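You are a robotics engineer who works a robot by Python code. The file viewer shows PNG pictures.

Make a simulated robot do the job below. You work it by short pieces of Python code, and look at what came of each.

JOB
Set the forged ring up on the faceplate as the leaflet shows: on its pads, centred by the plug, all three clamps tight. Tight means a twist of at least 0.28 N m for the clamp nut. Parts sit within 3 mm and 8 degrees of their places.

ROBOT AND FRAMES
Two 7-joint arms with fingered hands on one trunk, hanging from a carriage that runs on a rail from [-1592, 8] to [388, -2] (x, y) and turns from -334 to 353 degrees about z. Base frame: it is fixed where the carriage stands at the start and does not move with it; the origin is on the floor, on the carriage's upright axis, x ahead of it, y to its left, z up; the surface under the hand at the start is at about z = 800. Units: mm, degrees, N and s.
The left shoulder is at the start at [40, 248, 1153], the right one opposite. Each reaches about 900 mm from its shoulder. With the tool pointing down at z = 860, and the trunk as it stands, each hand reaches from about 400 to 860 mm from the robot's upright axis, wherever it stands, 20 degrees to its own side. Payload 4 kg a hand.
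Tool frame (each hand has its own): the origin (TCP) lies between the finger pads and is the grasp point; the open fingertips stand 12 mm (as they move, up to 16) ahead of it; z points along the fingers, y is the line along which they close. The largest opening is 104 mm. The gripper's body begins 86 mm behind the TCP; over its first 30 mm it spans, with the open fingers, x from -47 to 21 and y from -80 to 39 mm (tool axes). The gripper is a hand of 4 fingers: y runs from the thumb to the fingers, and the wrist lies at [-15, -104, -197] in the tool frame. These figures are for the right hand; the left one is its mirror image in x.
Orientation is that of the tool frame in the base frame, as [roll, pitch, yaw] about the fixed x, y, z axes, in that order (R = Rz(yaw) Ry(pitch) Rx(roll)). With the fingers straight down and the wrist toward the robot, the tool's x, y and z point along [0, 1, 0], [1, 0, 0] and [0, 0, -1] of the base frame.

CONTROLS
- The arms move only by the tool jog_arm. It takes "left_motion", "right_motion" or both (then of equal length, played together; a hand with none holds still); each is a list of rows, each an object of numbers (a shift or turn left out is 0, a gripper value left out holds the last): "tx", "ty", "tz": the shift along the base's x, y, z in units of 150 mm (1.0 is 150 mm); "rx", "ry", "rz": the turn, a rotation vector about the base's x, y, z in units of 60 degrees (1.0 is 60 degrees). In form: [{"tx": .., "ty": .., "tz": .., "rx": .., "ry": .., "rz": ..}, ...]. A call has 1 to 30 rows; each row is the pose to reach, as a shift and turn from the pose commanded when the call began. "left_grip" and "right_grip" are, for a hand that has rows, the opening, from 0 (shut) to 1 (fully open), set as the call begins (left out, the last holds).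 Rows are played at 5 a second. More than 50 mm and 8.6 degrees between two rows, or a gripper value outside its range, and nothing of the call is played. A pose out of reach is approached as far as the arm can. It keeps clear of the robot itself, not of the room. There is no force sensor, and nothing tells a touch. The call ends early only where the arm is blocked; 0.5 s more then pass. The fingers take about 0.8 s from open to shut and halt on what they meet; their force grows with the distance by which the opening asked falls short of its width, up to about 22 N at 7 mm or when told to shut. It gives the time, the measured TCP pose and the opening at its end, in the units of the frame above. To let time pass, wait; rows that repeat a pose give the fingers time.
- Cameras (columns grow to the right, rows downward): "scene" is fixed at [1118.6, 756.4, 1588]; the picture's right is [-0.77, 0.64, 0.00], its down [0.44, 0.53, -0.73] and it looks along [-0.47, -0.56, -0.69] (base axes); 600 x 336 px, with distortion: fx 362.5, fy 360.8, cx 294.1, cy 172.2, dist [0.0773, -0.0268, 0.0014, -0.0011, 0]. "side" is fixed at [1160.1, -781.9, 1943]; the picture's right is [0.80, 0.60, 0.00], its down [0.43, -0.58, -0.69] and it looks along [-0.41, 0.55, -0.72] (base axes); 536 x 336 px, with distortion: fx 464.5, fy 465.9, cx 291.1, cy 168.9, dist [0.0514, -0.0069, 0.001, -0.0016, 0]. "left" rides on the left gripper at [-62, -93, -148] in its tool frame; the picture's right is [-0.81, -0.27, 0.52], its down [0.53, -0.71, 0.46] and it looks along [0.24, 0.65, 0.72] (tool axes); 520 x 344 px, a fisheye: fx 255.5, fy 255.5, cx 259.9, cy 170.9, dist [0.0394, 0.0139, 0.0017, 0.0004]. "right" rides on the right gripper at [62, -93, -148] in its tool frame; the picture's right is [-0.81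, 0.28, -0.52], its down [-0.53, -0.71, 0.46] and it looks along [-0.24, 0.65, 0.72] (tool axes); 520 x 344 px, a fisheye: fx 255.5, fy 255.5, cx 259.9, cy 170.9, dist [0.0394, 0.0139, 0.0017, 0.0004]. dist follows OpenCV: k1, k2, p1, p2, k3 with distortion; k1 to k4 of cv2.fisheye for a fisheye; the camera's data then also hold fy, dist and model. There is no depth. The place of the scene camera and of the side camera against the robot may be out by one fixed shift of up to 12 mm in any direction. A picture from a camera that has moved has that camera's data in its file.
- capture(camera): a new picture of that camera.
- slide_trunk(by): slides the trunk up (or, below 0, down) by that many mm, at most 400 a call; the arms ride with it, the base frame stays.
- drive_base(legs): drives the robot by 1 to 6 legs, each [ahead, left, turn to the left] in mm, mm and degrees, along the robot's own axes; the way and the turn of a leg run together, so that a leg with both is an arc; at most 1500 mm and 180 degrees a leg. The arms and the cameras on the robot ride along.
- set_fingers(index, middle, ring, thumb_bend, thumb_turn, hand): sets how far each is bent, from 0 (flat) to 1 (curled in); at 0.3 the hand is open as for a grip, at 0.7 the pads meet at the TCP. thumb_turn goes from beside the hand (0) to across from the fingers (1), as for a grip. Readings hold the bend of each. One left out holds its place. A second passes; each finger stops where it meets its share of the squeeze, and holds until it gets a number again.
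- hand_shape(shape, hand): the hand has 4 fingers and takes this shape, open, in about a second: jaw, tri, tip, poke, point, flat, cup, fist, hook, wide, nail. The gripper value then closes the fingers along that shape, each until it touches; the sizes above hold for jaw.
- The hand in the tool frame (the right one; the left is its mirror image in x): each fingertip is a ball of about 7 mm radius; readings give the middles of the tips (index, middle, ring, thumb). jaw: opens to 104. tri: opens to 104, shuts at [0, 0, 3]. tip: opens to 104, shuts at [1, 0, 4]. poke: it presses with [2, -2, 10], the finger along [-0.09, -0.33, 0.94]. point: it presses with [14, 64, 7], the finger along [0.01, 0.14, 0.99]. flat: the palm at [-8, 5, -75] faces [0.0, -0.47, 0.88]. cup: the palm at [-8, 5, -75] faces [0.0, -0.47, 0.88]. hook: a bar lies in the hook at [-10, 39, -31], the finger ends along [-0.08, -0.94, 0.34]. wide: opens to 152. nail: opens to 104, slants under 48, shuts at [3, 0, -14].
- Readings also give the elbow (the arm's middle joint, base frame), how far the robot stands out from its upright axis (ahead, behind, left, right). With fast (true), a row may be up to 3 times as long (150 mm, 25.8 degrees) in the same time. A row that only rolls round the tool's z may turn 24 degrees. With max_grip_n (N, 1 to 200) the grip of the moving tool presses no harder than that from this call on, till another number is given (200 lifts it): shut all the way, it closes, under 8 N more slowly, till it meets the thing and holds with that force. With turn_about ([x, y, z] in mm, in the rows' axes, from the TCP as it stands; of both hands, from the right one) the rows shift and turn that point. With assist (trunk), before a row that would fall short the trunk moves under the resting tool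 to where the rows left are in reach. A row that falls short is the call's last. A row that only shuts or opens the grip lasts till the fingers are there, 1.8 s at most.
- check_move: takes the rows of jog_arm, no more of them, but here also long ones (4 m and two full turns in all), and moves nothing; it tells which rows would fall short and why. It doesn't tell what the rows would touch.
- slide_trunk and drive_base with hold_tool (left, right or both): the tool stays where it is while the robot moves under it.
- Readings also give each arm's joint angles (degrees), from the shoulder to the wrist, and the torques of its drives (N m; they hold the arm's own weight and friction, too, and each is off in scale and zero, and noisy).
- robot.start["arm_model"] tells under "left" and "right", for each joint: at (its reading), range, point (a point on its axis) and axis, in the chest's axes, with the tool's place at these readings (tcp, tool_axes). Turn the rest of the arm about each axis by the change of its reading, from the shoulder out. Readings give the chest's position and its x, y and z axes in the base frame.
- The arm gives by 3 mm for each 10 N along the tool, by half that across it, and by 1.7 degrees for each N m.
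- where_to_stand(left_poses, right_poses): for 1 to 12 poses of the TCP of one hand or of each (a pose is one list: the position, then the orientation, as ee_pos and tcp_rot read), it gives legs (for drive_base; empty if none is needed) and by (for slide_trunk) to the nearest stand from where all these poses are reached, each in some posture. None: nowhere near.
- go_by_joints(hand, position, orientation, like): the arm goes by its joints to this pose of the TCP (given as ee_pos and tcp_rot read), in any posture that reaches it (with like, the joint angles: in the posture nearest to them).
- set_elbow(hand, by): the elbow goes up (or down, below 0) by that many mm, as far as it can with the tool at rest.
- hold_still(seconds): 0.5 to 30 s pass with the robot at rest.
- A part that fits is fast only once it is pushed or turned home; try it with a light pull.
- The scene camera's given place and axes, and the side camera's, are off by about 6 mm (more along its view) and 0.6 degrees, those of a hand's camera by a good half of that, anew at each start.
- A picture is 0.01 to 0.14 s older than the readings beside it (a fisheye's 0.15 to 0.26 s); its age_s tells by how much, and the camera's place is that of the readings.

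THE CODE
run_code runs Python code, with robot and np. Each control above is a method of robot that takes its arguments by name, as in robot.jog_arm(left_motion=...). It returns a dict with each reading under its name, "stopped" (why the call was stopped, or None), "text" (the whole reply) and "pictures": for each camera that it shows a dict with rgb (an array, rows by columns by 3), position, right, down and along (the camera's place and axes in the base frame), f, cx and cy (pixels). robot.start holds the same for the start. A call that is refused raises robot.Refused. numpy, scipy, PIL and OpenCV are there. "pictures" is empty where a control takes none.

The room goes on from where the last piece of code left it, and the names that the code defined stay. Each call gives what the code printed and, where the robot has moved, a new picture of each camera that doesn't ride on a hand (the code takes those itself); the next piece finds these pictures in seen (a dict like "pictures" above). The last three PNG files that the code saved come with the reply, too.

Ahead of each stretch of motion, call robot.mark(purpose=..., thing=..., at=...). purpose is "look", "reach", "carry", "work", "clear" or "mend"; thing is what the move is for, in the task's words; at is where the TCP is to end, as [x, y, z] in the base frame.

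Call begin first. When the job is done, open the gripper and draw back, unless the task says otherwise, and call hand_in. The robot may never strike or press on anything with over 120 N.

Request:
begin()

```text
The code runs in /workdir/runs/start0.
time_s: 0.0
left_ee_pos: [381.0, 417.0, 1107.9]
left_tcp_rot: [180.0, 0.0, 90.0]
left_opening: 103.7
left_shape: jaw
left_bend: [0.3, 0.3, 0.3, 0.3, 0.97]
left_fingertips: [[-5.8, 58.3, 2.8], [10.8, 59.2, 3.7], [28.8, 60.8, -0.2], [0.0, -59.8, 2.2]]
left_joint angles: [-18.1, 73.7, 55.8, 131.4, 82.8, -95.7, 27.5]
left_joint torques: [5.66, 11.58, 6.09, -0.87, -0.58, 0.75, 0.29]
left_elbow: [37.6, 566.8, 1080.2]
right_ee_pos: [635.6, -40.0, 1049.9]
right_tcp_rot: [-180.0, 0.0, 89.9]
right_opening: 103.6
right_shape: jaw
right_bend: [0.3, 0.3, 0.3, 0.3, 0.97]
right_fingertips: [[6.2, 58.4, 2.5], [-10.2, 58.3, 3.8], [-28.3, 59.1, 0.4], [0.9, -58.6, 2.4]]
right_joint angles: [101.1, 24.2, -90.4, 86.5, -113.3, 78.0, -115.0]
right_joint torques: [28.23, 0.8, 7.41, -1.88, -0.75, -0.41, 0.15]
right_elbow: [341.4, -351.3, 1210.7]
trunk travel left (down, up): [-275.0, 488.0]
robot x, y, heading: [0.1, -3.0, -0.0]
stands out: [711.0, 94.0, 640.0, 420.0]
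chest position: [-1.2, -0.3, 1153.0]
chest axes: [[1.0, 0.0, 0.0], [0.0, 1.0, 0.0], [0.0, 0.0, 1.0]]
at 0 s; pictures: scene, side
```

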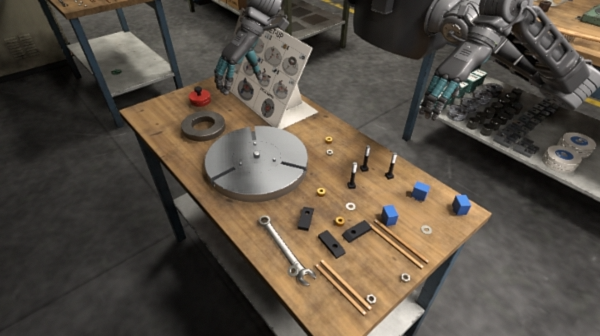

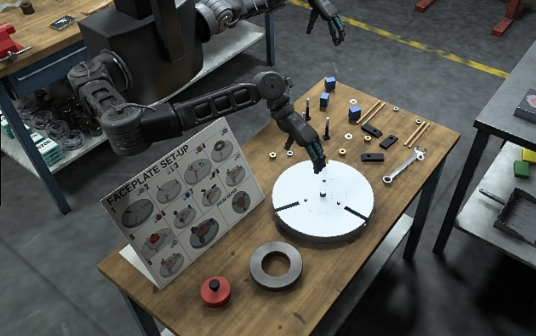

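```python
from PIL import Image
import cv2, os, json
print(robot.start.keys())
P={}
for c in ['scene','side','left','right']:
    r=robot.capture(camera=c)
    P[c]=r['pictures'][c]
    print(c,{k:v for k,v in P[c].items() if k!='rgb'})
def save(p,name,scale=2,box=None):
    im=Image.fromarray(p['rgb'] if isinstance(p,dict) else p)
    if box: im=im.crop(box)
    im=im.resize((int(im.width*scale),int(im.height*scale)),Image.LANCZOS)
    im.save(name)
save(P['side'],'side_leaf.png',6,(90,110,280,300))
save(P['left'],'l.png',2)
save(P['right'],'r.png',2)
print(json.dumps(robot.start['arm_model']))
print(os.listdir('.'))
```

```text
dict_keys(['stopped', 'text', 'time_s', 'left_ee_pos', 'left_tcp_rot', 'left_opening', 'left_shape', 'left_bend', 'left_fingertips', 'left_joint angles', 'left_joint torques', 'left_elbow', 'right_ee_pos', 'right_tcp_rot', 'right_opening', 'right_shape', 'right_bend', 'right_fingertips', 'right_joint angles', 'right_joint torques', 'right_elbow', 'trunk travel left (down, up)', 'robot x, y, heading', 'stands out', 'chest position', 'chest axes', 'pictures', 'arm_model'])
scene {'position': array([1118.6,  756.4, 1588. ]), 'right': array([-0.7655,  0.6435,  0.    ]), 'down': array([ 0.4431,  0.5271, -0.7252]), 'along': array([-0.4666, -0.5551, -0.6886]), 'f': 362.5, 'cx': 294.1, 'cy': 172.2, 'fy': 360.8, 'dist': array([ 0.0773, -0.0268,  0.0014, -0.0011,  0.    ]), 'model': 'radial', 'age_s': 0.079}
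side {'position': array([1160.1, -781.9, 1943. ]), 'right': array([0.8013, 0.5983, 0.    ]), 'down': array([ 0.4321, -0.5787, -0.6917]), 'along': array([-0.4139,  0.5542, -0.7222]), 'f': 464.5, 'cx': 291.1, 'cy': 168.9, 'fy': 465.9, 'dist': array([ 0.0514, -0.0069,  0.001 , -0.0016,  0.    ]), 'model': 'radial', 'age_s': 0.074}
left {'position': array([ 287.5,  355.4, 1254.7]), 'right': array([-0.2764, -0.8099, -0.5174]), 'down': array([-0.7121,  0.5341, -0.4557]), 'along': array([ 0.6454,  0.2424, -0.7243]), 'f': 255.5, 'cx': 259.9, 'cy': 170.9, 'fy': 255.5, 'dist': array([0.0394, 0.0139, 0.0017, 0.0004]), 'model': 'fisheye', 'age_s': 0.195}
right {'position': array([ 541. ,   21.7, 1199.2]), 'right': array([ 0.2727, -0.8112,  0.5173]), 'down': array([-0.7137, -0.5312, -0.4566]), 'along': array([ 0.6452, -0.2447, -0.7238]), 'f': 255.5, 'cx': 259.9, 'cy': 170.9, 'fy': 255.5, 'dist': array([0.0394, 0.0139, 0.0017, 0.0004]), 'model': 'fisheye', 'age_s': 0.177}
{"left": {"at": [-18.1, 73.67, 55.78, 131.39, 82.76, -95.75, 27.47], "range": [[-66.0, 170.0], [-23.0, 147.0], [-147.0, 147.0], [2.0, 144.0], [-164.0, 164.0], [-115.0, 115.0], [-172.0, 172.0]], "point": [[40.0, 176.5, 0.0], [40.0, 248.3, 0.0], [31.5, 341.7, -26.0], [35.7, 566.8, -68.9], [122.0, 541.9, 5.5], [275.8, 432.0, 151.7], [309.0, 431.9, 107.8]], "axis": [[0.0, -1.0, 0.0], [0.9505, 0.0, -0.3107], [0.0874, -0.9596, 0.2673], [0.6183, -0.1582, -0.7699], [-0.6438, 0.4601, -0.6115], [-0.3694, -0.8866, -0.2782], [-0.6024, 0.0004, 0.7982]], "slides": [false, false, false, false, false, false, false], "tcp": [380.4, 416.9, -45.5], "tool_axes": [[0.0013, 1.0, 0.0004], [1.0, -0.0013, 0.0007], [0.0007, 0.0004, -1.0]]}, "right": {"at": [101.14, 24.19, -90.36, 86.49, -113.28, 77.96, -115.05], "range": [[-66.0, 170.0], [-23.0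, 147.0], [-147.0, 147.0], [2.0, 144.0], [-164.0, 164.0], [-115.0, 115.0], [-172.0, 172.0]], "point": [[40.0, -176.5, 0.0], [40.0, -248.3, 0.0], [127.1, -288.2, 17.2], [342.8, -353.1, 59.4], [421.0, -267.8, 74.1], [530.2, -56.2, 94.1], [563.4, -56.2, 50.2]], "axis": [[0.0, -1.0, 0.0], [0.1932, 0.0, -0.9812], [0.895, -0.4097, 0.1762], [-0.1907, 0.0057, 0.9816], [0.4572, 0.8854, 0.0837], [-0.7226, 0.4247, -0.5454], [0.6024, -0.0001, -0.7982]], "slides": [false, false, false, false, false, false, false], "tcp": [634.8, -41.2, -103.0], "tool_axes": [[0.0012, 1.0, 0.0009], [1.0, -0.0012, 0.0007], [0.0007, 0.0009, -1.0]]}}
['now.json', '.link', 'r.png', '.new', '.mark', '.shown', 'l.png', 'side_leaf.png', 'printed.txt', 'pics']
at 0 s; pictures: side_leaf.png, l.png, r.png
```

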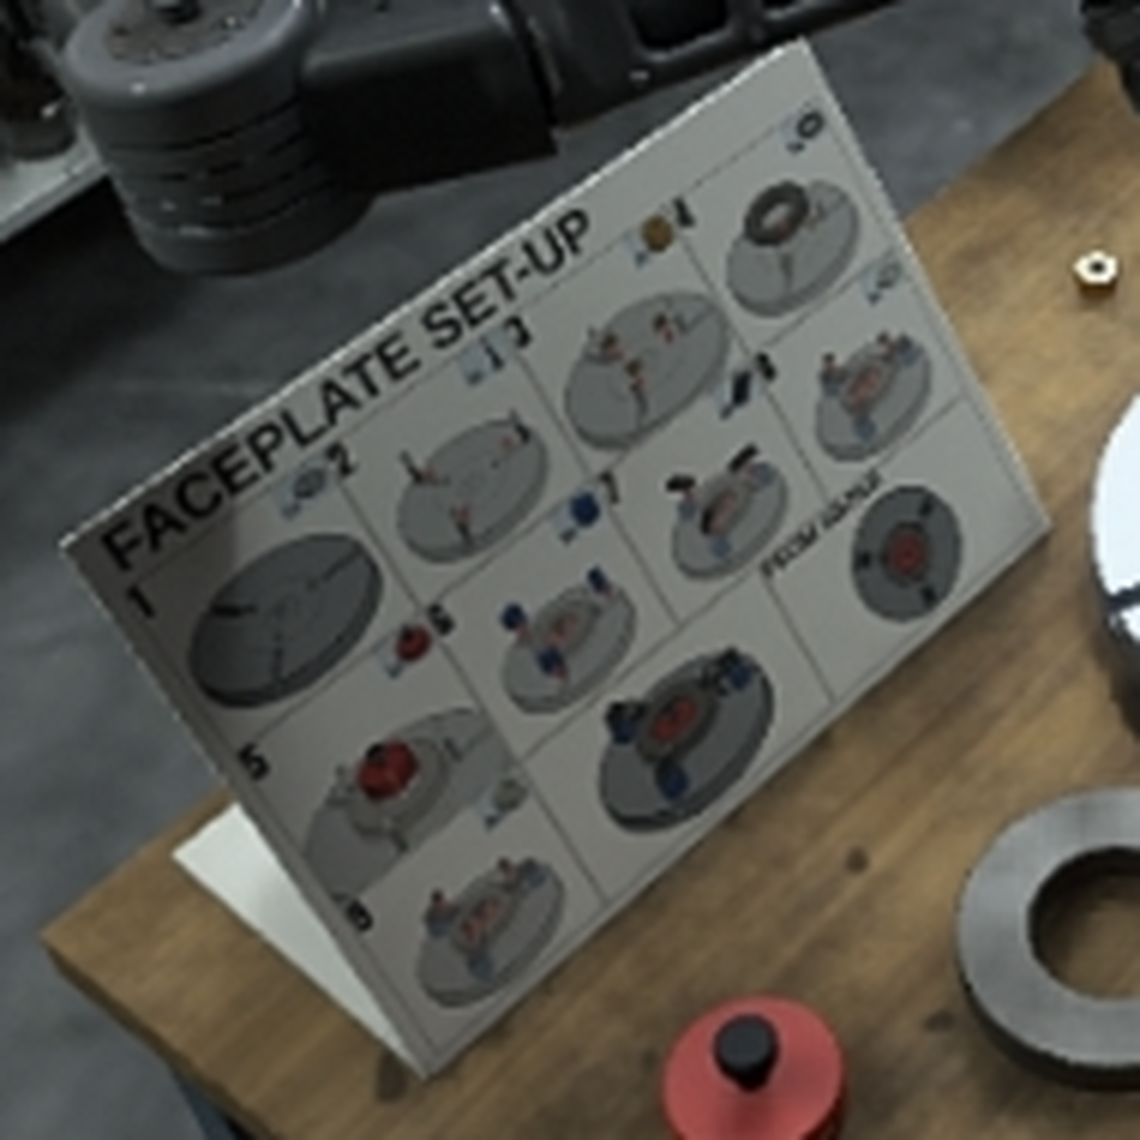

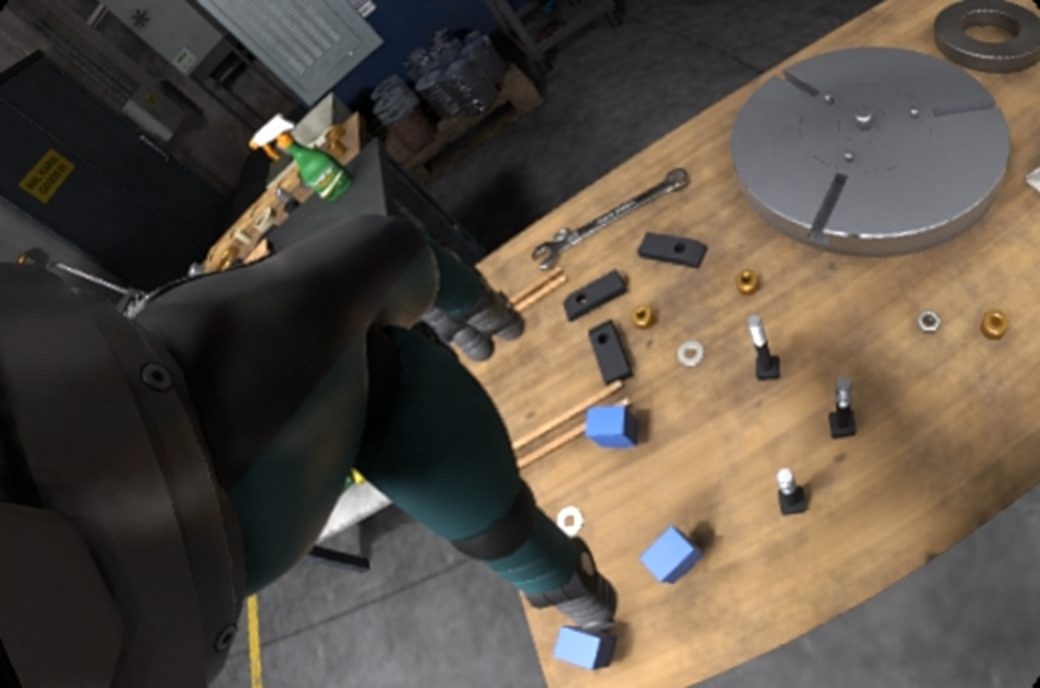

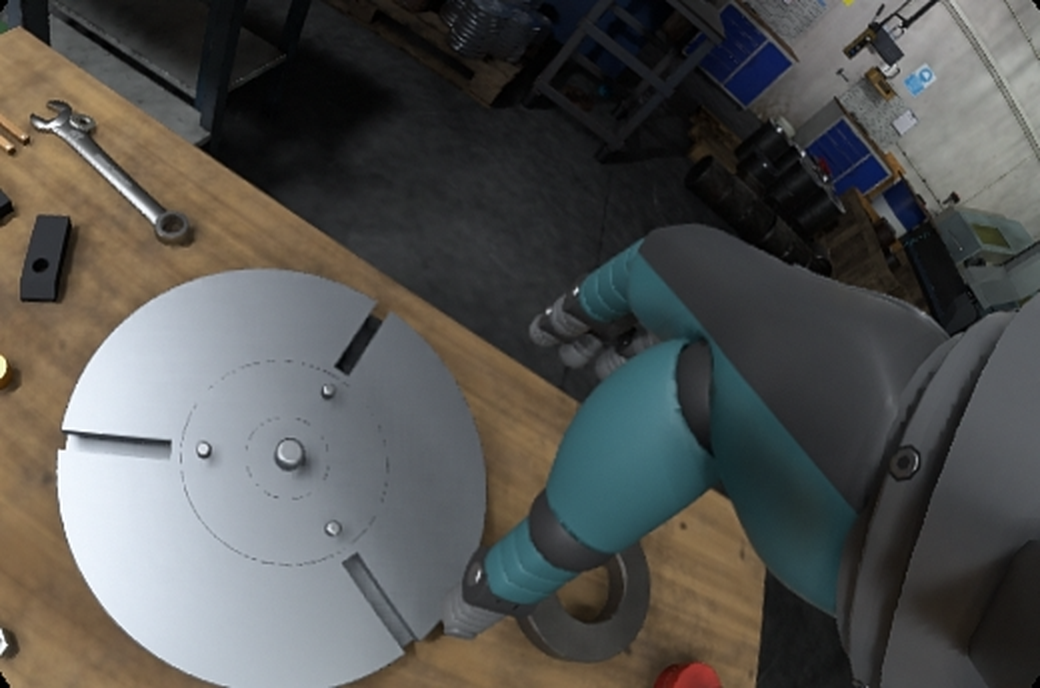

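```python
from scipy.spatial.transform import Rotation as Rot
def Kof(p): return np.array([[p['f'],0,p['cx']],[0,p['fy'],p['cy']],[0,0,1.]])
def Rof(p):
    M=np.array([p['right'],p['down'],p['along']],float)
    u,s,vt=np.linalg.svd(M); return u@vt
def proj(p,X):
    X=np.atleast_2d(np.array(X,float))
    Xc=(X-p['position'])@Rof(p).T
    if p['model']=='fisheye':
        r=np.hypot(Xc[:,0],Xc[:,1]); th=np.arctan2(r,Xc[:,2]); k=p['dist']
        td=th*(1+k[0]*th**2+k[1]*th**4+k[2]*th**6+k[3]*th**8)
        s=td/np.maximum(r,1e-9)
        return np.c_[p['f']*Xc[:,0]*s+p['cx'],p['fy']*Xc[:,1]*s+p['cy']]
    x=Xc[:,0]/Xc[:,2]; y=Xc[:,1]/Xc[:,2]; k1,k2,p1,p2,k3=p['dist']; r2=x*x+y*y
    d=1+k1*r2+k2*r2**2+k3*r2**3
    return np.c_[p['f']*(x*d+2*p1*x*y+p2*(r2+2*x*x))+p['cx'],p['fy']*(y*d+p1*(r2+2*y*y)+2*p2*x*y)+p['cy']]
def ray(p,uv):
    uv=np.atleast_2d(np.array(uv,float))
    if p['model']=='fisheye':
        x=(uv[:,0]-p['cx'])/p['f']; y=(uv[:,1]-p['cy'])/p['fy']; td=np.hypot(x,y); k=p['dist']; th=td.copy()
        for i in range(20):
            f=th*(1+k[0]*th**2+k[1]*th**4+k[2]*th**6+k[3]*th**8)-td
            df=1+3*k[0]*th**2+5*k[1]*th**4+7*k[2]*th**6+9*k[3]*th**8
            th-=f/df
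        s=np.sin(th)/np.maximum(td,1e-9)
        d=np.c_[x*s,y*s,np.cos(th)]
    else:
        n=cv2.undistortPoints(uv.reshape(-1,1,2),Kof(p),np.array(p['dist'])).reshape(-1,2)
        d=np.c_[n,np.ones(len(n))]; d/=np.linalg.norm(d,axis=1)[:,None]
    return d@Rof(p)
def onz(p,uv,z):
    d=ray(p,uv); t=(z-p['position'][2])/d[:,2]
    X=p['position']+d*t[:,None]
    return X[0] if np.ndim(uv)==1 else X
def tri(obs):
    A=np.zeros((3,3)); b=np.zeros(3)
    for p,uv in obs:
        d=ray(p,uv)[0]; M=np.eye(3)-np.outer(d,d); A+=M; b+=M@p['position']
    X=np.linalg.solve(A,b)
    return X,[np.round(proj(p,X)[0]-uv,1) for p,uv in obs]
def cap(c,n=1):
    ps=[robot.capture(camera=c)['pictures'][c] for i in range(n)]
    p=dict(ps[-1]); p['rgb']=np.mean([q['rgb'].astype(float) for q in ps],0).round().astype(np.uint8)
    return p
def ortho(p,z,x0,x1,y0,y1,s=2,name=None,grid=50,interp=cv2.INTER_CUBIC):
    # picture seen from above: up = +x, left = +y
    H=int((x1-x0)*s); W=int((y1-y0)*s)
    xx=x1-(np.arange(H)+.5)/s; yy=y1-(np.arange(W)+.5)/s
    X,Y=np.meshgrid(xx,yy,indexing='ij')
    uv=proj(p,np.c_[X.ravel(),Y.ravel(),np.full(X.size,z)]).astype(np.float32).reshape(H,W,2)
    im=cv2.remap(p['rgb'],uv[...,0],uv[...,1],interp)
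    if grid:
        for x in np.arange(np.ceil(x0/grid)*grid,x1,grid):
            r=int((x1-x)*s); im[r,::4]=(0,255,0); cv2.putText(im,str(int(x)),(2,r-2),0,0.4,(255,255,0),1)
        for y in np.arange(np.ceil(y0/grid)*grid,y1,grid):
            c=int((y1-y)*s)
            if c<W: im[::4,c]=(0,255,0); cv2.putText(im,str(int(y)),(c+2,12),0,0.4,(255,255,0),1)
    if name: Image.fromarray(im).save(name)
    return im
np.set_printoptions(precision=2,suppress=True,linewidth=160)
S0={c:cap(c,8) for c in ['scene','side','left','right']}
save(S0['scene'],'a.png',3.6,(110,10,510,336))
save(S0['side'],'b.png',3.6,(90,60,480,336))
```

```text
at 0 s; pictures: a.png, b.png
```

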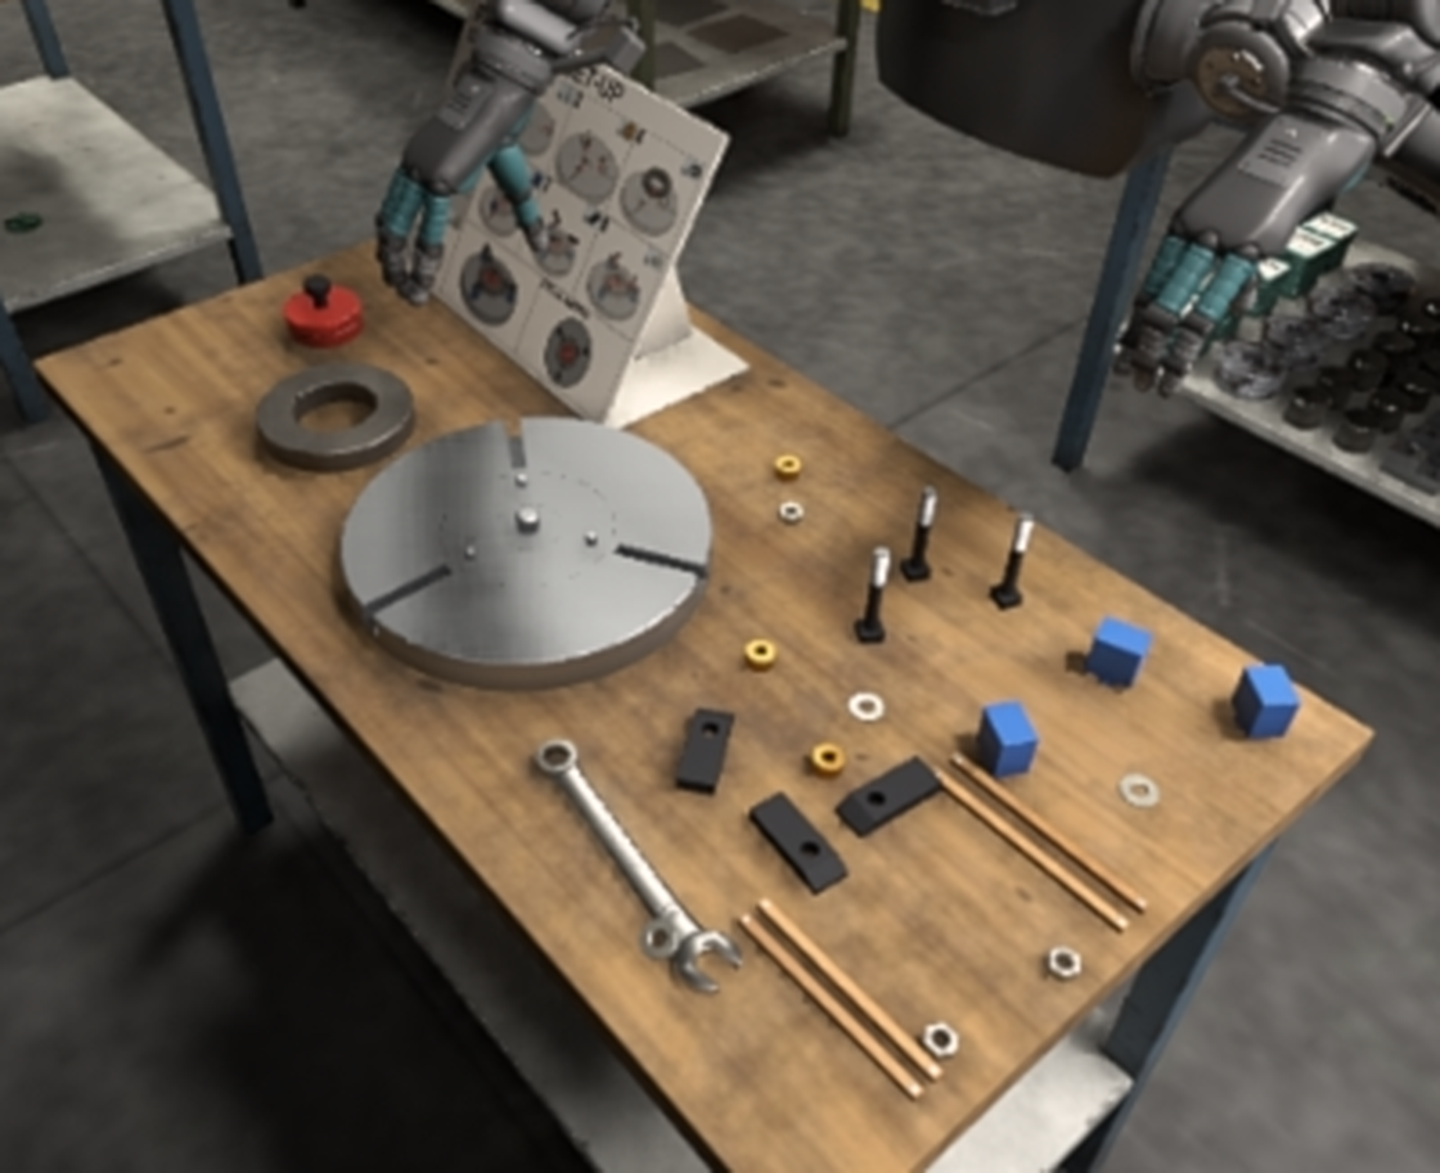

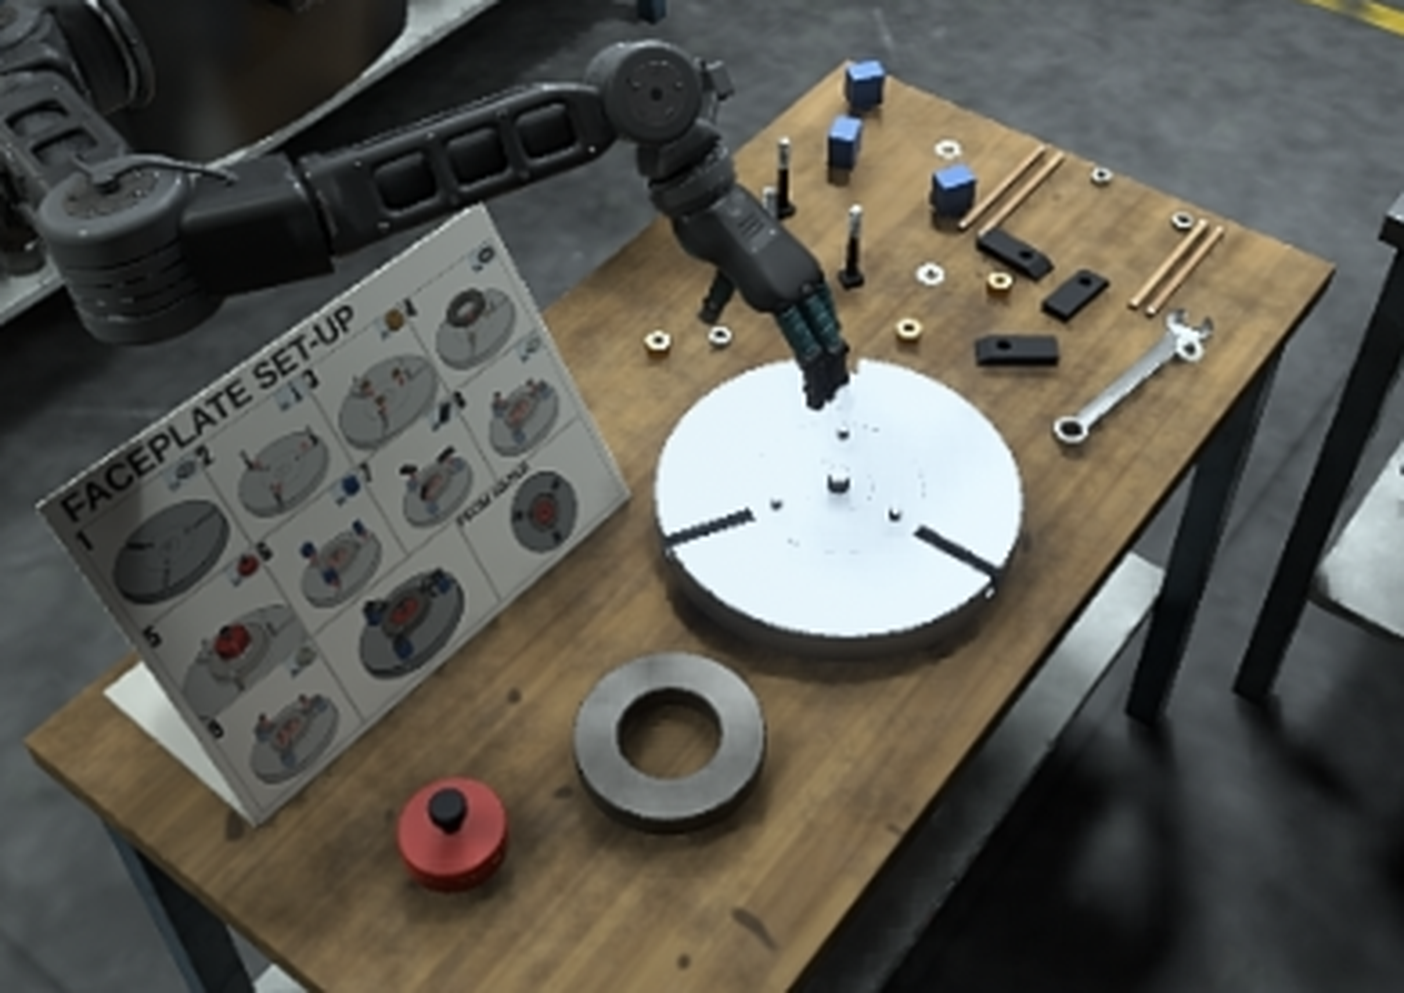

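```python
def A(x,y): return np.array([110+x/3.6-.5,10+y/3.6-.5])
def B(x,y): return np.array([90+x/3.6-.5,60+y/3.6-.5])
cor=[B(37,499),B(485,204),B(631,497),B(252,827)]
H=cv2.getPerspectiveTransform(np.float32(cor),np.float32([[0,0],[1400,0],[1400,1000],[0,1000]]))
pp=cap('side',30)
im=cv2.warpPerspective(pp['rgb'],H,(1400,1000),flags=cv2.INTER_LANCZOS4)
im=np.clip(im*1.6,0,255).astype(np.uint8)
Image.fromarray(im).save('a.png')
print(tri([(S0['scene'],A(728,134)),(S0['side'],B(485,204))]))
print(tri([(S0['scene'],A(604,424)),(S0['side'],B(631,497))]))
print(tri([(S0['scene'],A(527,515)),(S0['side'],B(838,479)),(S0['right'],(289/2-.5,452/2-.5)),(S0['left'],(863/2-.5,116/2-.5))]))
print(tri([(S0['scene'],A(1374,733)),(S0['side'],B(846,59))]))
ortho(S0['scene'],800,250,900,-550,600,1.2,'b.png')
ortho(S0['side'],800,250,900,-550,600,1.2,'c.png');
```

```text
(array([ 370.25,  -56.78, 1077.  ]), [array([-2. ,  2.6]), array([-1.6, -3.1])])
(array([513.76, -67.49, 824.86]), [array([-2.4,  2.4]), array([-2.3, -3.1])])
(array([658.87,  29.8 , 849.74]), [array([0.9, 3.2]), array([-4.2, -1.1]), array([ 3. , -2.9]), array([-1.8, -2.5])])
(array([296.97, 601.84, 813.93]), [array([-1.9,  1.7]), array([-0.7, -1.5])])
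Traceback (most recent call last):
  File "code3", line 14, in <module>
    ortho(S0['scene'],800,250,900,-550,600,1.2,'b.png')
    ~~~~~^^^^^^^^^^^^^^^^^^^^^^^^^^^^^^^^^^^^^^^^^^^^^^
  File "code2", line 55, in ortho
    r=int((x1-x)*s); im[r,::4]=(0,255,0); cv2.putText(im,str(int(x)),(2,r-2),0,0.4,(255,255,0),1)
                     ~~^^^^^^^
IndexError: index 780 is out of bounds for axis 0 with size 780
at 0 s; pictures: a.png
```

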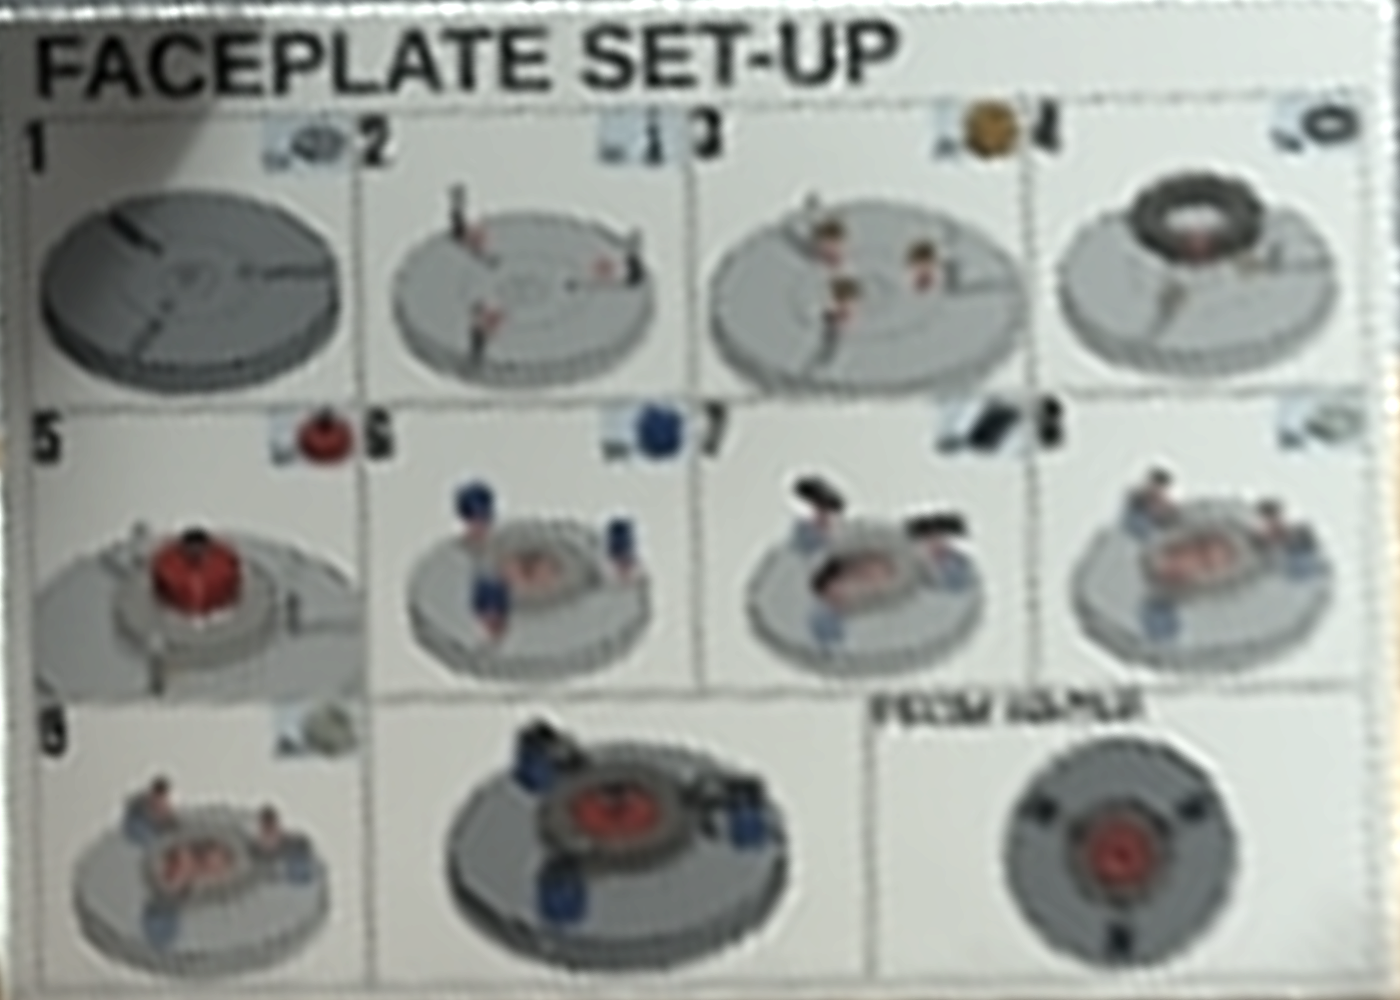

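```python
def ortho(p,z,x0,x1,y0,y1,s=2,name=None,grid=50,interp=cv2.INTER_CUBIC,gain=1):
    H=int((x1-x0)*s); W=int((y1-y0)*s)
    xx=x1-(np.arange(H)+.5)/s; yy=y1-(np.arange(W)+.5)/s
    X,Y=np.meshgrid(xx,yy,indexing='ij')
    uv=proj(p,np.c_[X.ravel(),Y.ravel(),np.full(X.size,z)]).astype(np.float32).reshape(H,W,2)
    im=cv2.remap(p['rgb'],uv[...,0].copy(),uv[...,1].copy(),interp)
    if gain!=1: im=np.clip(255*(im/255.)**(1/gain),0,255).astype(np.uint8)
    if grid:
        for x in np.arange(np.ceil(x0/grid)*grid,x1,grid):
            r=int((x1-x)*s)
            if r<H: im[r,::4]=(0,255,0); cv2.putText(im,str(int(x)),(2,r-2),0,0.4,(255,255,0),1)
        for y in np.arange(np.ceil(y0/grid)*grid,y1,grid):
            c=int((y1-y)*s)
            if c<W: im[::4,c]=(0,255,0); cv2.putText(im,str(int(y)),(c+2,12),0,0.4,(255,255,0),1)
    if name: Image.fromarray(im).save(name)
    return im
ortho(S0['scene'],800,250,900,-550,650,1.2,'a.png')
ortho(S0['left'],800,250,900,-550,650,1.2,'b.png')
ortho(S0['right'],835,450,900,-250,350,2,'c.png');
```

```text
at 0 s; pictures: a.png, b.png, c.png
```

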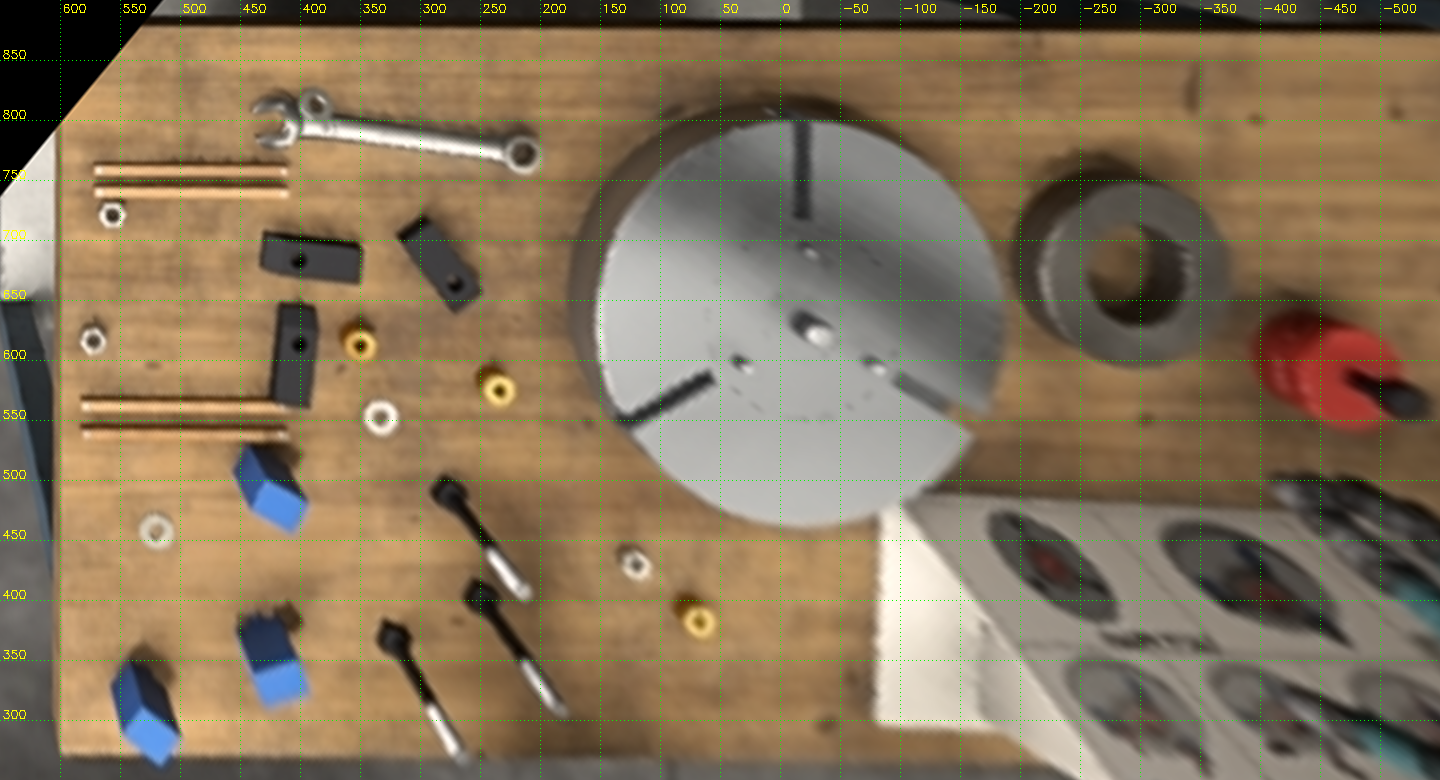

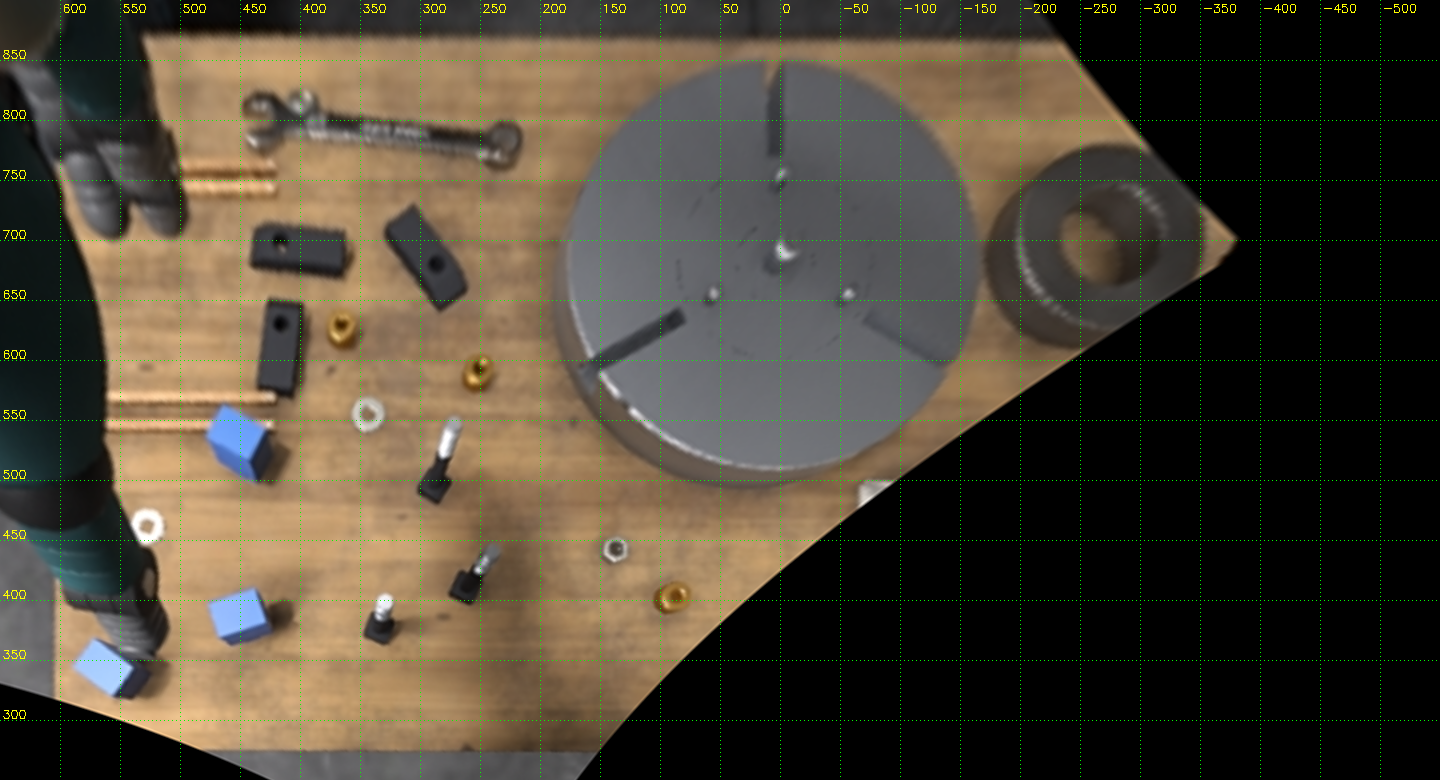

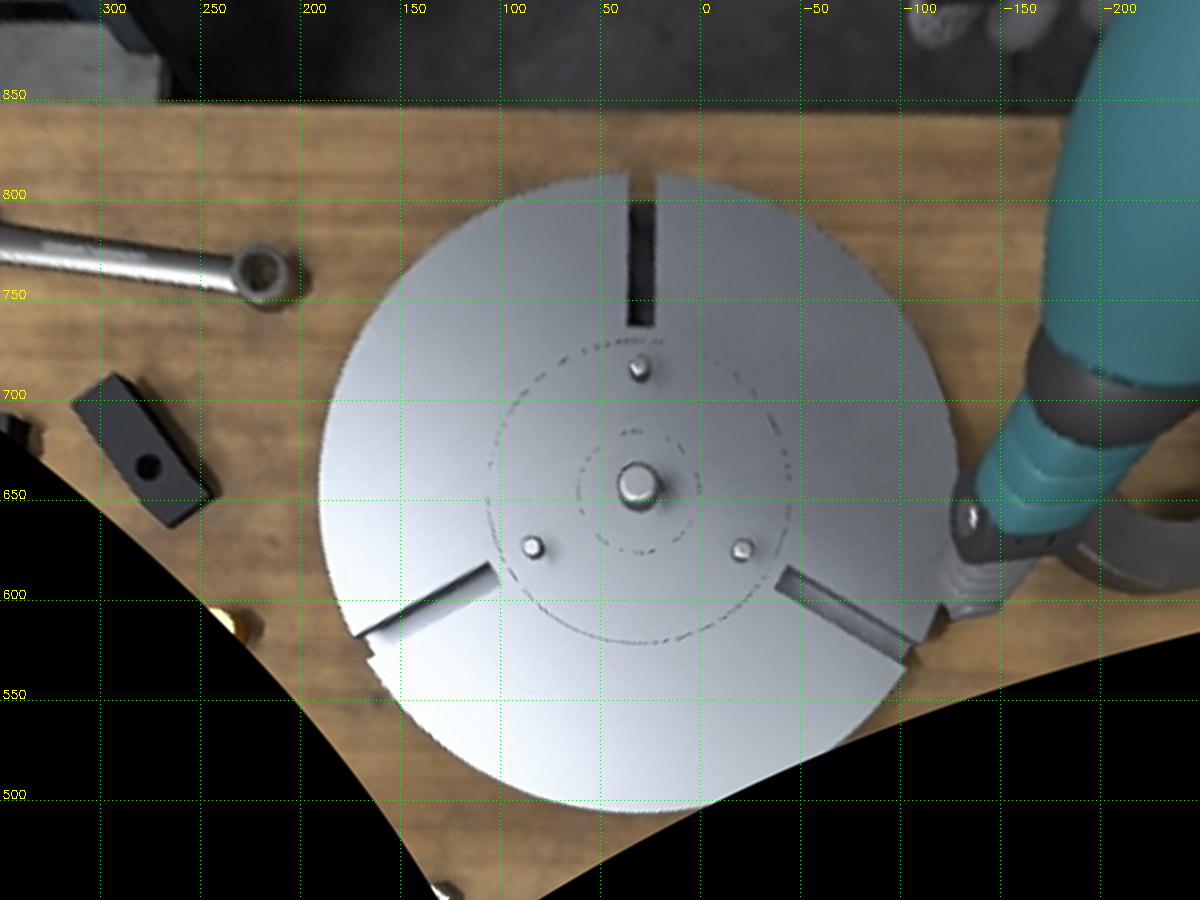

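```python
import time
AM=robot.start['arm_model']
def fk(hand,q,chest=np.array([0,0,1153.]),full=False):
    m=AM[hand]; R=np.eye(3); t=np.zeros(3); axs=[]; pts=[]
    for i in range(7):
        a=np.array(m['axis'][i]); a=a/np.linalg.norm(a); p=np.array(m['point'][i])
        axs.append(R@a); pts.append(R@p+t+chest)
        Ri=Rot.from_rotvec(a*np.radians(q[i]-m['at'][i])).as_matrix()
        t=t+R@(p-Ri@p); R=R@Ri
    X=R@np.array(m['tcp'])+t+chest; RR=R@np.array(m['tool_axes']).T
    return (X,RR,np.array(axs),np.array(pts)) if full else (X,RR)
def Rh(h):  # tool down, heading h of tool y
    return Rot.from_euler('xyz',[180,0,h+90],degrees=True).as_matrix()
def ik(hand,X,R,q0,chest=np.array([0,0,1153.]),margin=4,it=80):
    rg=np.array(AM[hand]['range']); q=np.array(q0,float)
    for i in range(it):
        x,r,axs,pts=fk(hand,q,chest,True)
        e=np.r_[X-x,200*Rot.from_matrix(R@r.T).as_rotvec()]
        if np.linalg.norm(e)<0.3: return q,True
        J=np.r_[np.cross(axs,x-pts).T,200*axs.T]
        if np.linalg.norm(e)>60: e*=60/np.linalg.norm(e)
        dq=J.T@np.linalg.solve(J@J.T+100*np.eye(6),e)
        lim=((q<=rg[:,0]+margin)&(dq<0))|((q>=rg[:,1]-margin)&(dq>0))
        if lim.any():
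            J[:,lim]=0; dq=J.T@np.linalg.solve(J@J.T+100*np.eye(6),e)
        q=np.clip(q+np.degrees(dq),rg[:,0]+margin,rg[:,1]-margin)
    return q,False
def hrange(hand,X,chest):
    q0=AM[hand]['at']; res=[]
    hs=-30 if hand=='left' else 30
    q,ok=ik(hand,np.array([550,200 if hand=='left' else -200,950.])+chest*[1,1,0],Rh(hs),q0,chest,it=200)
    q,ok=ik(hand,np.array(X,float),Rh(hs),q,chest,it=200)
    for sg in (-1,1):
        qq=q.copy(); good=[]
        for h in range(hs,hs+sg*240,sg*10):
            q2,ok=ik(hand,np.array(X,float),Rh(h),qq,chest)
            if ok: good.append(h); qq=q2
            elif good: break
        res+=good
    return (min(res),max(res)) if res else None
pts={'entry0':(835,32,860),'bolt0':(746,32,890),'entry120':(564,189,860),'bolt120':(608,112,890),'entry240':(564,-125,860),'bolt240':(608,-48,890),
'b1':(492,283,850),'b3':(372,328,850),'pad':(395,85,805),'blk':(340,545,830),'nutfar':(722,560,805),'washer':(812,395,800),'ring':(680,-262,815),'plug':(605,-430,860)}
for cx in (0,80,140):
    ch=np.array([cx,0,1153.])
    print('chest',ch)
    for k,v in pts.items():
        print('  ',k,'L',hrange('left',v,ch) if v[1]>-200 else None,'R',hrange('right',v,ch) if v[1]<300 else None)
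```

```text
chest [   0.    0. 1153.]
   entry0 L None R None
   bolt0 L None R (-20, 20)
   entry120 L (-70, 0) R (-20, 50)
   bolt120 L None R (-40, 50)
   entry240 L None R (-200, 40)
   bolt240 L None R (-110, 40)
   b1 L (-110, 70) R (30, 60)
   b3 L (-220, -20) R None
   pad L None R (-200, 90)
   blk L (-170, 140) R None
   nutfar L None R None
   washer L None R None
   ring L None R (-100, 260)
   plug L None R (-160, 260)
chest [  80.    0. 1153.]
   entry0 L None R (0, 20)
   bolt0 L None R (-60, 40)
   entry120 L (-100, 20) R (-30, 70)
   bolt120 L (-70, -20) R (-70, 60)
   entry240 L None R (-200, 50)
   bolt240 L None R (-200, 50)
   b1 L (-180, 0) R (20, 70)
   b3 L (-240, 200) R None
   pad L (-90, -70) R (-200, 120)
   blk L (-170, 200) R None
   nutfar L None R None
   washer L None R None
   ring L None R (-170, 30)
   plug L None R (-200, 260)
chest [ 140.    0. 1153.]
   entry0 L None R (-40, 30)
   bolt0 L None R (-80, 50)
   entry120 L (-140, 30) R (-30, 70)
   bolt120 L (-100, -10) R (-80, 70)
   entry240 L None R (-200, 60)
   bolt240 L None R (-200, 60)
   b1 L (-230, 80) R (20, 80)
   b3 L (-210, 200) R None
   pad L (-100, -100) R (-200, 150)
   blk L (-130, 30) R None
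   nutfar L (-10, 20) R None
   washer L None R None
   ring L None R (-200, 30)
   plug L None R (-200, 80)
at 0 s; pictures: none, as the robot has not moved
```

```python
for hand in ('left','right'):
    print(fk(hand,AM[hand]['at']))
q,ok=ik('left',np.array([550,200,950.]),Rh(-30),AM['left']['at'],it=200); print(q,ok)
q,ok=ik('left',np.array([608,112,890.]),Rh(-30),q,it=200); print(q,ok,fk('left',q))
r=robot.check_move(left_motion=[{'tx':(608-381)/150,'ty':(112-417)/150,'tz':(950-1108)/150,'rz':-30/60}])
print(r['text']); print(r.keys())
```

```text
(array([ 380.4,  416.9, 1107.5]), array([[ 0.,  1.,  0.],
       [ 1., -0.,  0.],
       [ 0.,  0., -1.]]))
(array([ 634.8,  -41.2, 1050. ]), array([[ 0.,  1.,  0.],
       [ 1., -0.,  0.],
       [ 0.,  0., -1.]]))
[-48.59 130.52  38.67 112.48  88.92 -31.24  30.94] True
[-62.   143.    44.33 102.89  75.5  -24.31  47.67] False (array([593.98, 126.77, 901.19]), array([[ 0.51,  0.86,  0.04],
       [ 0.86, -0.5 , -0.05],
       [-0.02,  0.06, -1.  ]]))
every row is in reach
left fingertips at the last pose, as now bent (base frame): [[655.0, 78.0, 947.0], [664.0, 92.0, 946.0], [673.0, 106.0, 950.0], [556.0, 141.0, 947.0]]
dict_keys(['stopped', 'text', 'every row is in reach', 'left fingertips at the last pose, as now bent (base frame)', 'pictures'])
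at 0 s; pictures: scene, side
```

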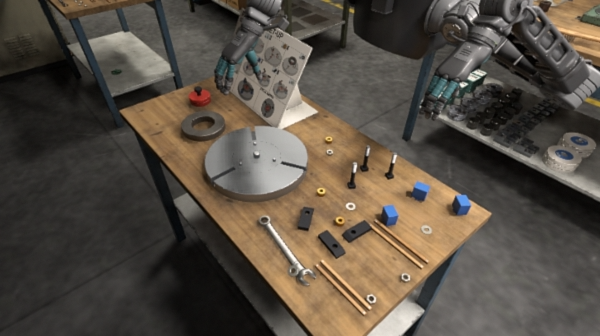

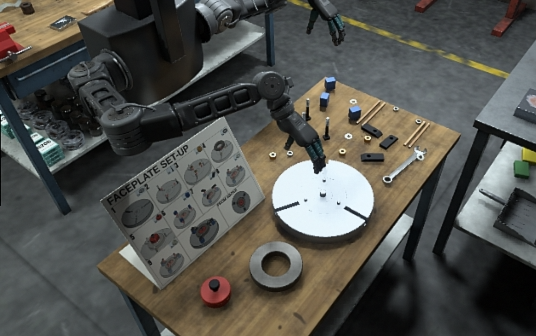

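```python
QN={'left':np.array([70,40,60,80,100,-60,90.]),'right':np.array([70,40,-60,80,-100,60,-90.])}
def ik(hand,X,R,q0,chest=np.array([0,0,1153.]),margin=3,it=60,ns=True):
    rg=np.array(AM[hand]['range']); q=np.array(q0,float); mid=rg.mean(1); hw=(rg[:,1]-rg[:,0])/2
    for i in range(it):
        x,r,axs,pts=fk(hand,q,chest,True)
        e=np.r_[X-x,200*Rot.from_matrix(R@r.T).as_rotvec()]
        if np.linalg.norm(e)<0.5 and i>=3: return q,True
        J=np.r_[np.cross(axs,x-pts).T,200*axs.T]
        if np.linalg.norm(e)>60: e*=60/np.linalg.norm(e)
        g=-((q-mid)/hw)**5*0.15 if (ns and i<it-20) else np.zeros(7)
        if i>6: g*=0
        def sol(J,g):
            Ji=J.T@np.linalg.inv(J@J.T+30*np.eye(6)); return Ji@e+(np.eye(7)-Ji@J)@g
        dq=sol(J,g)
        lim=((q<=rg[:,0]+margin)&(dq<0))|((q>=rg[:,1]-margin)&(dq>0))
        if lim.any():
            J[:,lim]=0; g[lim]=0; dq=sol(J,g)
        q=np.clip(q+np.degrees(dq),rg[:,0]+margin,rg[:,1]-margin)
    return q,False
def hrange(hand,X,chest,yaw=0):
    X=np.array(X,float); res=[]
    X=Rot.from_euler('z',-yaw,degrees=True).apply(X-chest)+chest
    hs=-20 if hand=='left' else 20
    q,ok=ik(hand,X,Rh(hs),QN[hand],chest,it=150)
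    for sg in (-1,1):
        qq=q.copy(); good=[]
        for h in range(hs,hs+sg*220,sg*10):
            q2,ok=ik(hand,X,Rh(h),qq,chest,it=40)
            if ok: good.append(h+yaw); qq=q2
            elif good or abs(h-hs)>60: break
        res+=good
    return (min(res),max(res)) if res else None
for cx,yaw in ((0,0),(120,0),(200,0),(120,-20),(120,25)):
    ch=np.array([cx,0,1153.])
    print('chest',ch,yaw)
    for k,v in pts.items():
        print('  ',k,'L',hrange('left',v,ch,yaw) if v[1]>-200 else None,'R',hrange('right',v,ch,yaw) if v[1]<420 else None)
```

```text
chest [   0.    0. 1153.] 0
   entry0 L None R None
   bolt0 L (-50, 40) R (-20, 20)
   entry120 L (-200, 80) R (-20, 60)
   bolt120 L (-150, 60) R (-50, 50)
   entry240 L (-120, 50) R (-190, 40)
   bolt240 L (-120, 50) R (-110, 40)
   b1 L (-210, 90) R (20, 60)
   b3 L (-220, -20) R (50, 80)
   pad L (-230, 60) R (-190, 100)
   blk L (-180, 190) R None
   nutfar L None R None
   washer L None R None
   ring L None R (-100, 20)
   plug L None R (-160, 100)
chest [ 120.    0. 1153.] 0
   entry0 L (-70, 50) R (-30, 30)
   bolt0 L (-120, 60) R (-70, 40)
   entry120 L (-230, 60) R (-30, 70)
   bolt120 L (-230, 50) R (-80, 60)
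   entry240 L (-190, 20) R (-190, 60)
   bolt240 L (-230, 20) R (-190, 60)
   b1 L (-230, -30) R (20, 80)
   b3 L (-230, -70) R (60, 90)
   pad L (-230, 70) R (-190, 150)
   blk L (-150, 40) R None
   nutfar L (-50, 130) R None
   washer L (-60, 100) R None
   ring L None R (-190, 30)
   plug L None R (10, 80)
chest [ 200.    0. 1153.] 0
   entry0 L (-110, 70) R (-70, 40)
   bolt0 L (-210, 40) R (-110, 50)
   entry120 L (-230, 70) R (-30, 80)
   bolt120 L (-230, 40) R (-190, 120)
   entry240 L (-230, 10) R (-190, 60)
   bolt240 L (-230, 20) R (-190, 70)
   b1 L (-230, -70) R (30, 90)
   b3 L None R (90, 100)
   pad L (50, 80) R (-40, 150)
   blk L (-110, 30) R None
   nutfar L (-100, 180) R None
   washer L (-100, 150) R None
   ring L None R (-190, 40)
   plug L None R (-190, 90)
chest [ 120.    0. 1153.] -20
   entry0 L (-120, 100) R None
   bolt0 L (-210, 60) R (-10, 30)
   entry120 L (-250, -50) R (30, 60)
   bolt120 L (-250, -20) R (-10, 50)
   entry240 L (-250, 20) R (-210, 50)
   bolt240 L (-250, 30) R (-90, 50)
   b1 L (-240, -60) R None
   b3 L (-150, -100) R None
   pad L None R (-30, 80)
   blk L (-90, 50) R None
   nutfar L (-80, 170) R None
   washer L (-90, 140) R None
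   ring L None R (-120, 20)
   plug L None R (-210, 10)
chest [ 120.    0. 1153.] 25
   entry0 L None R (-95, 45)
   bolt0 L (-55, 15) R (-165, 55)
   entry120 L (-205, 65) R (-165, 85)
   bolt120 L (-155, 45) R (-165, 75)
   entry240 L (-95, -5) R (65, 105)
   bolt240 L (-115, 25) R (-165, 65)
   b1 L (-205, 75) R (-75, 95)
   b3 L (-205, 95) R (-5, 105)
   pad L (-205, 75) R (-165, 115)
   blk L (-175, 145) R None
   nutfar L (5, 65) R None
   washer L None R None
   ring L None R (-165, 125)
   plug L None R (-5, 115)
at 0 s; pictures: none, as the robot has not moved
```

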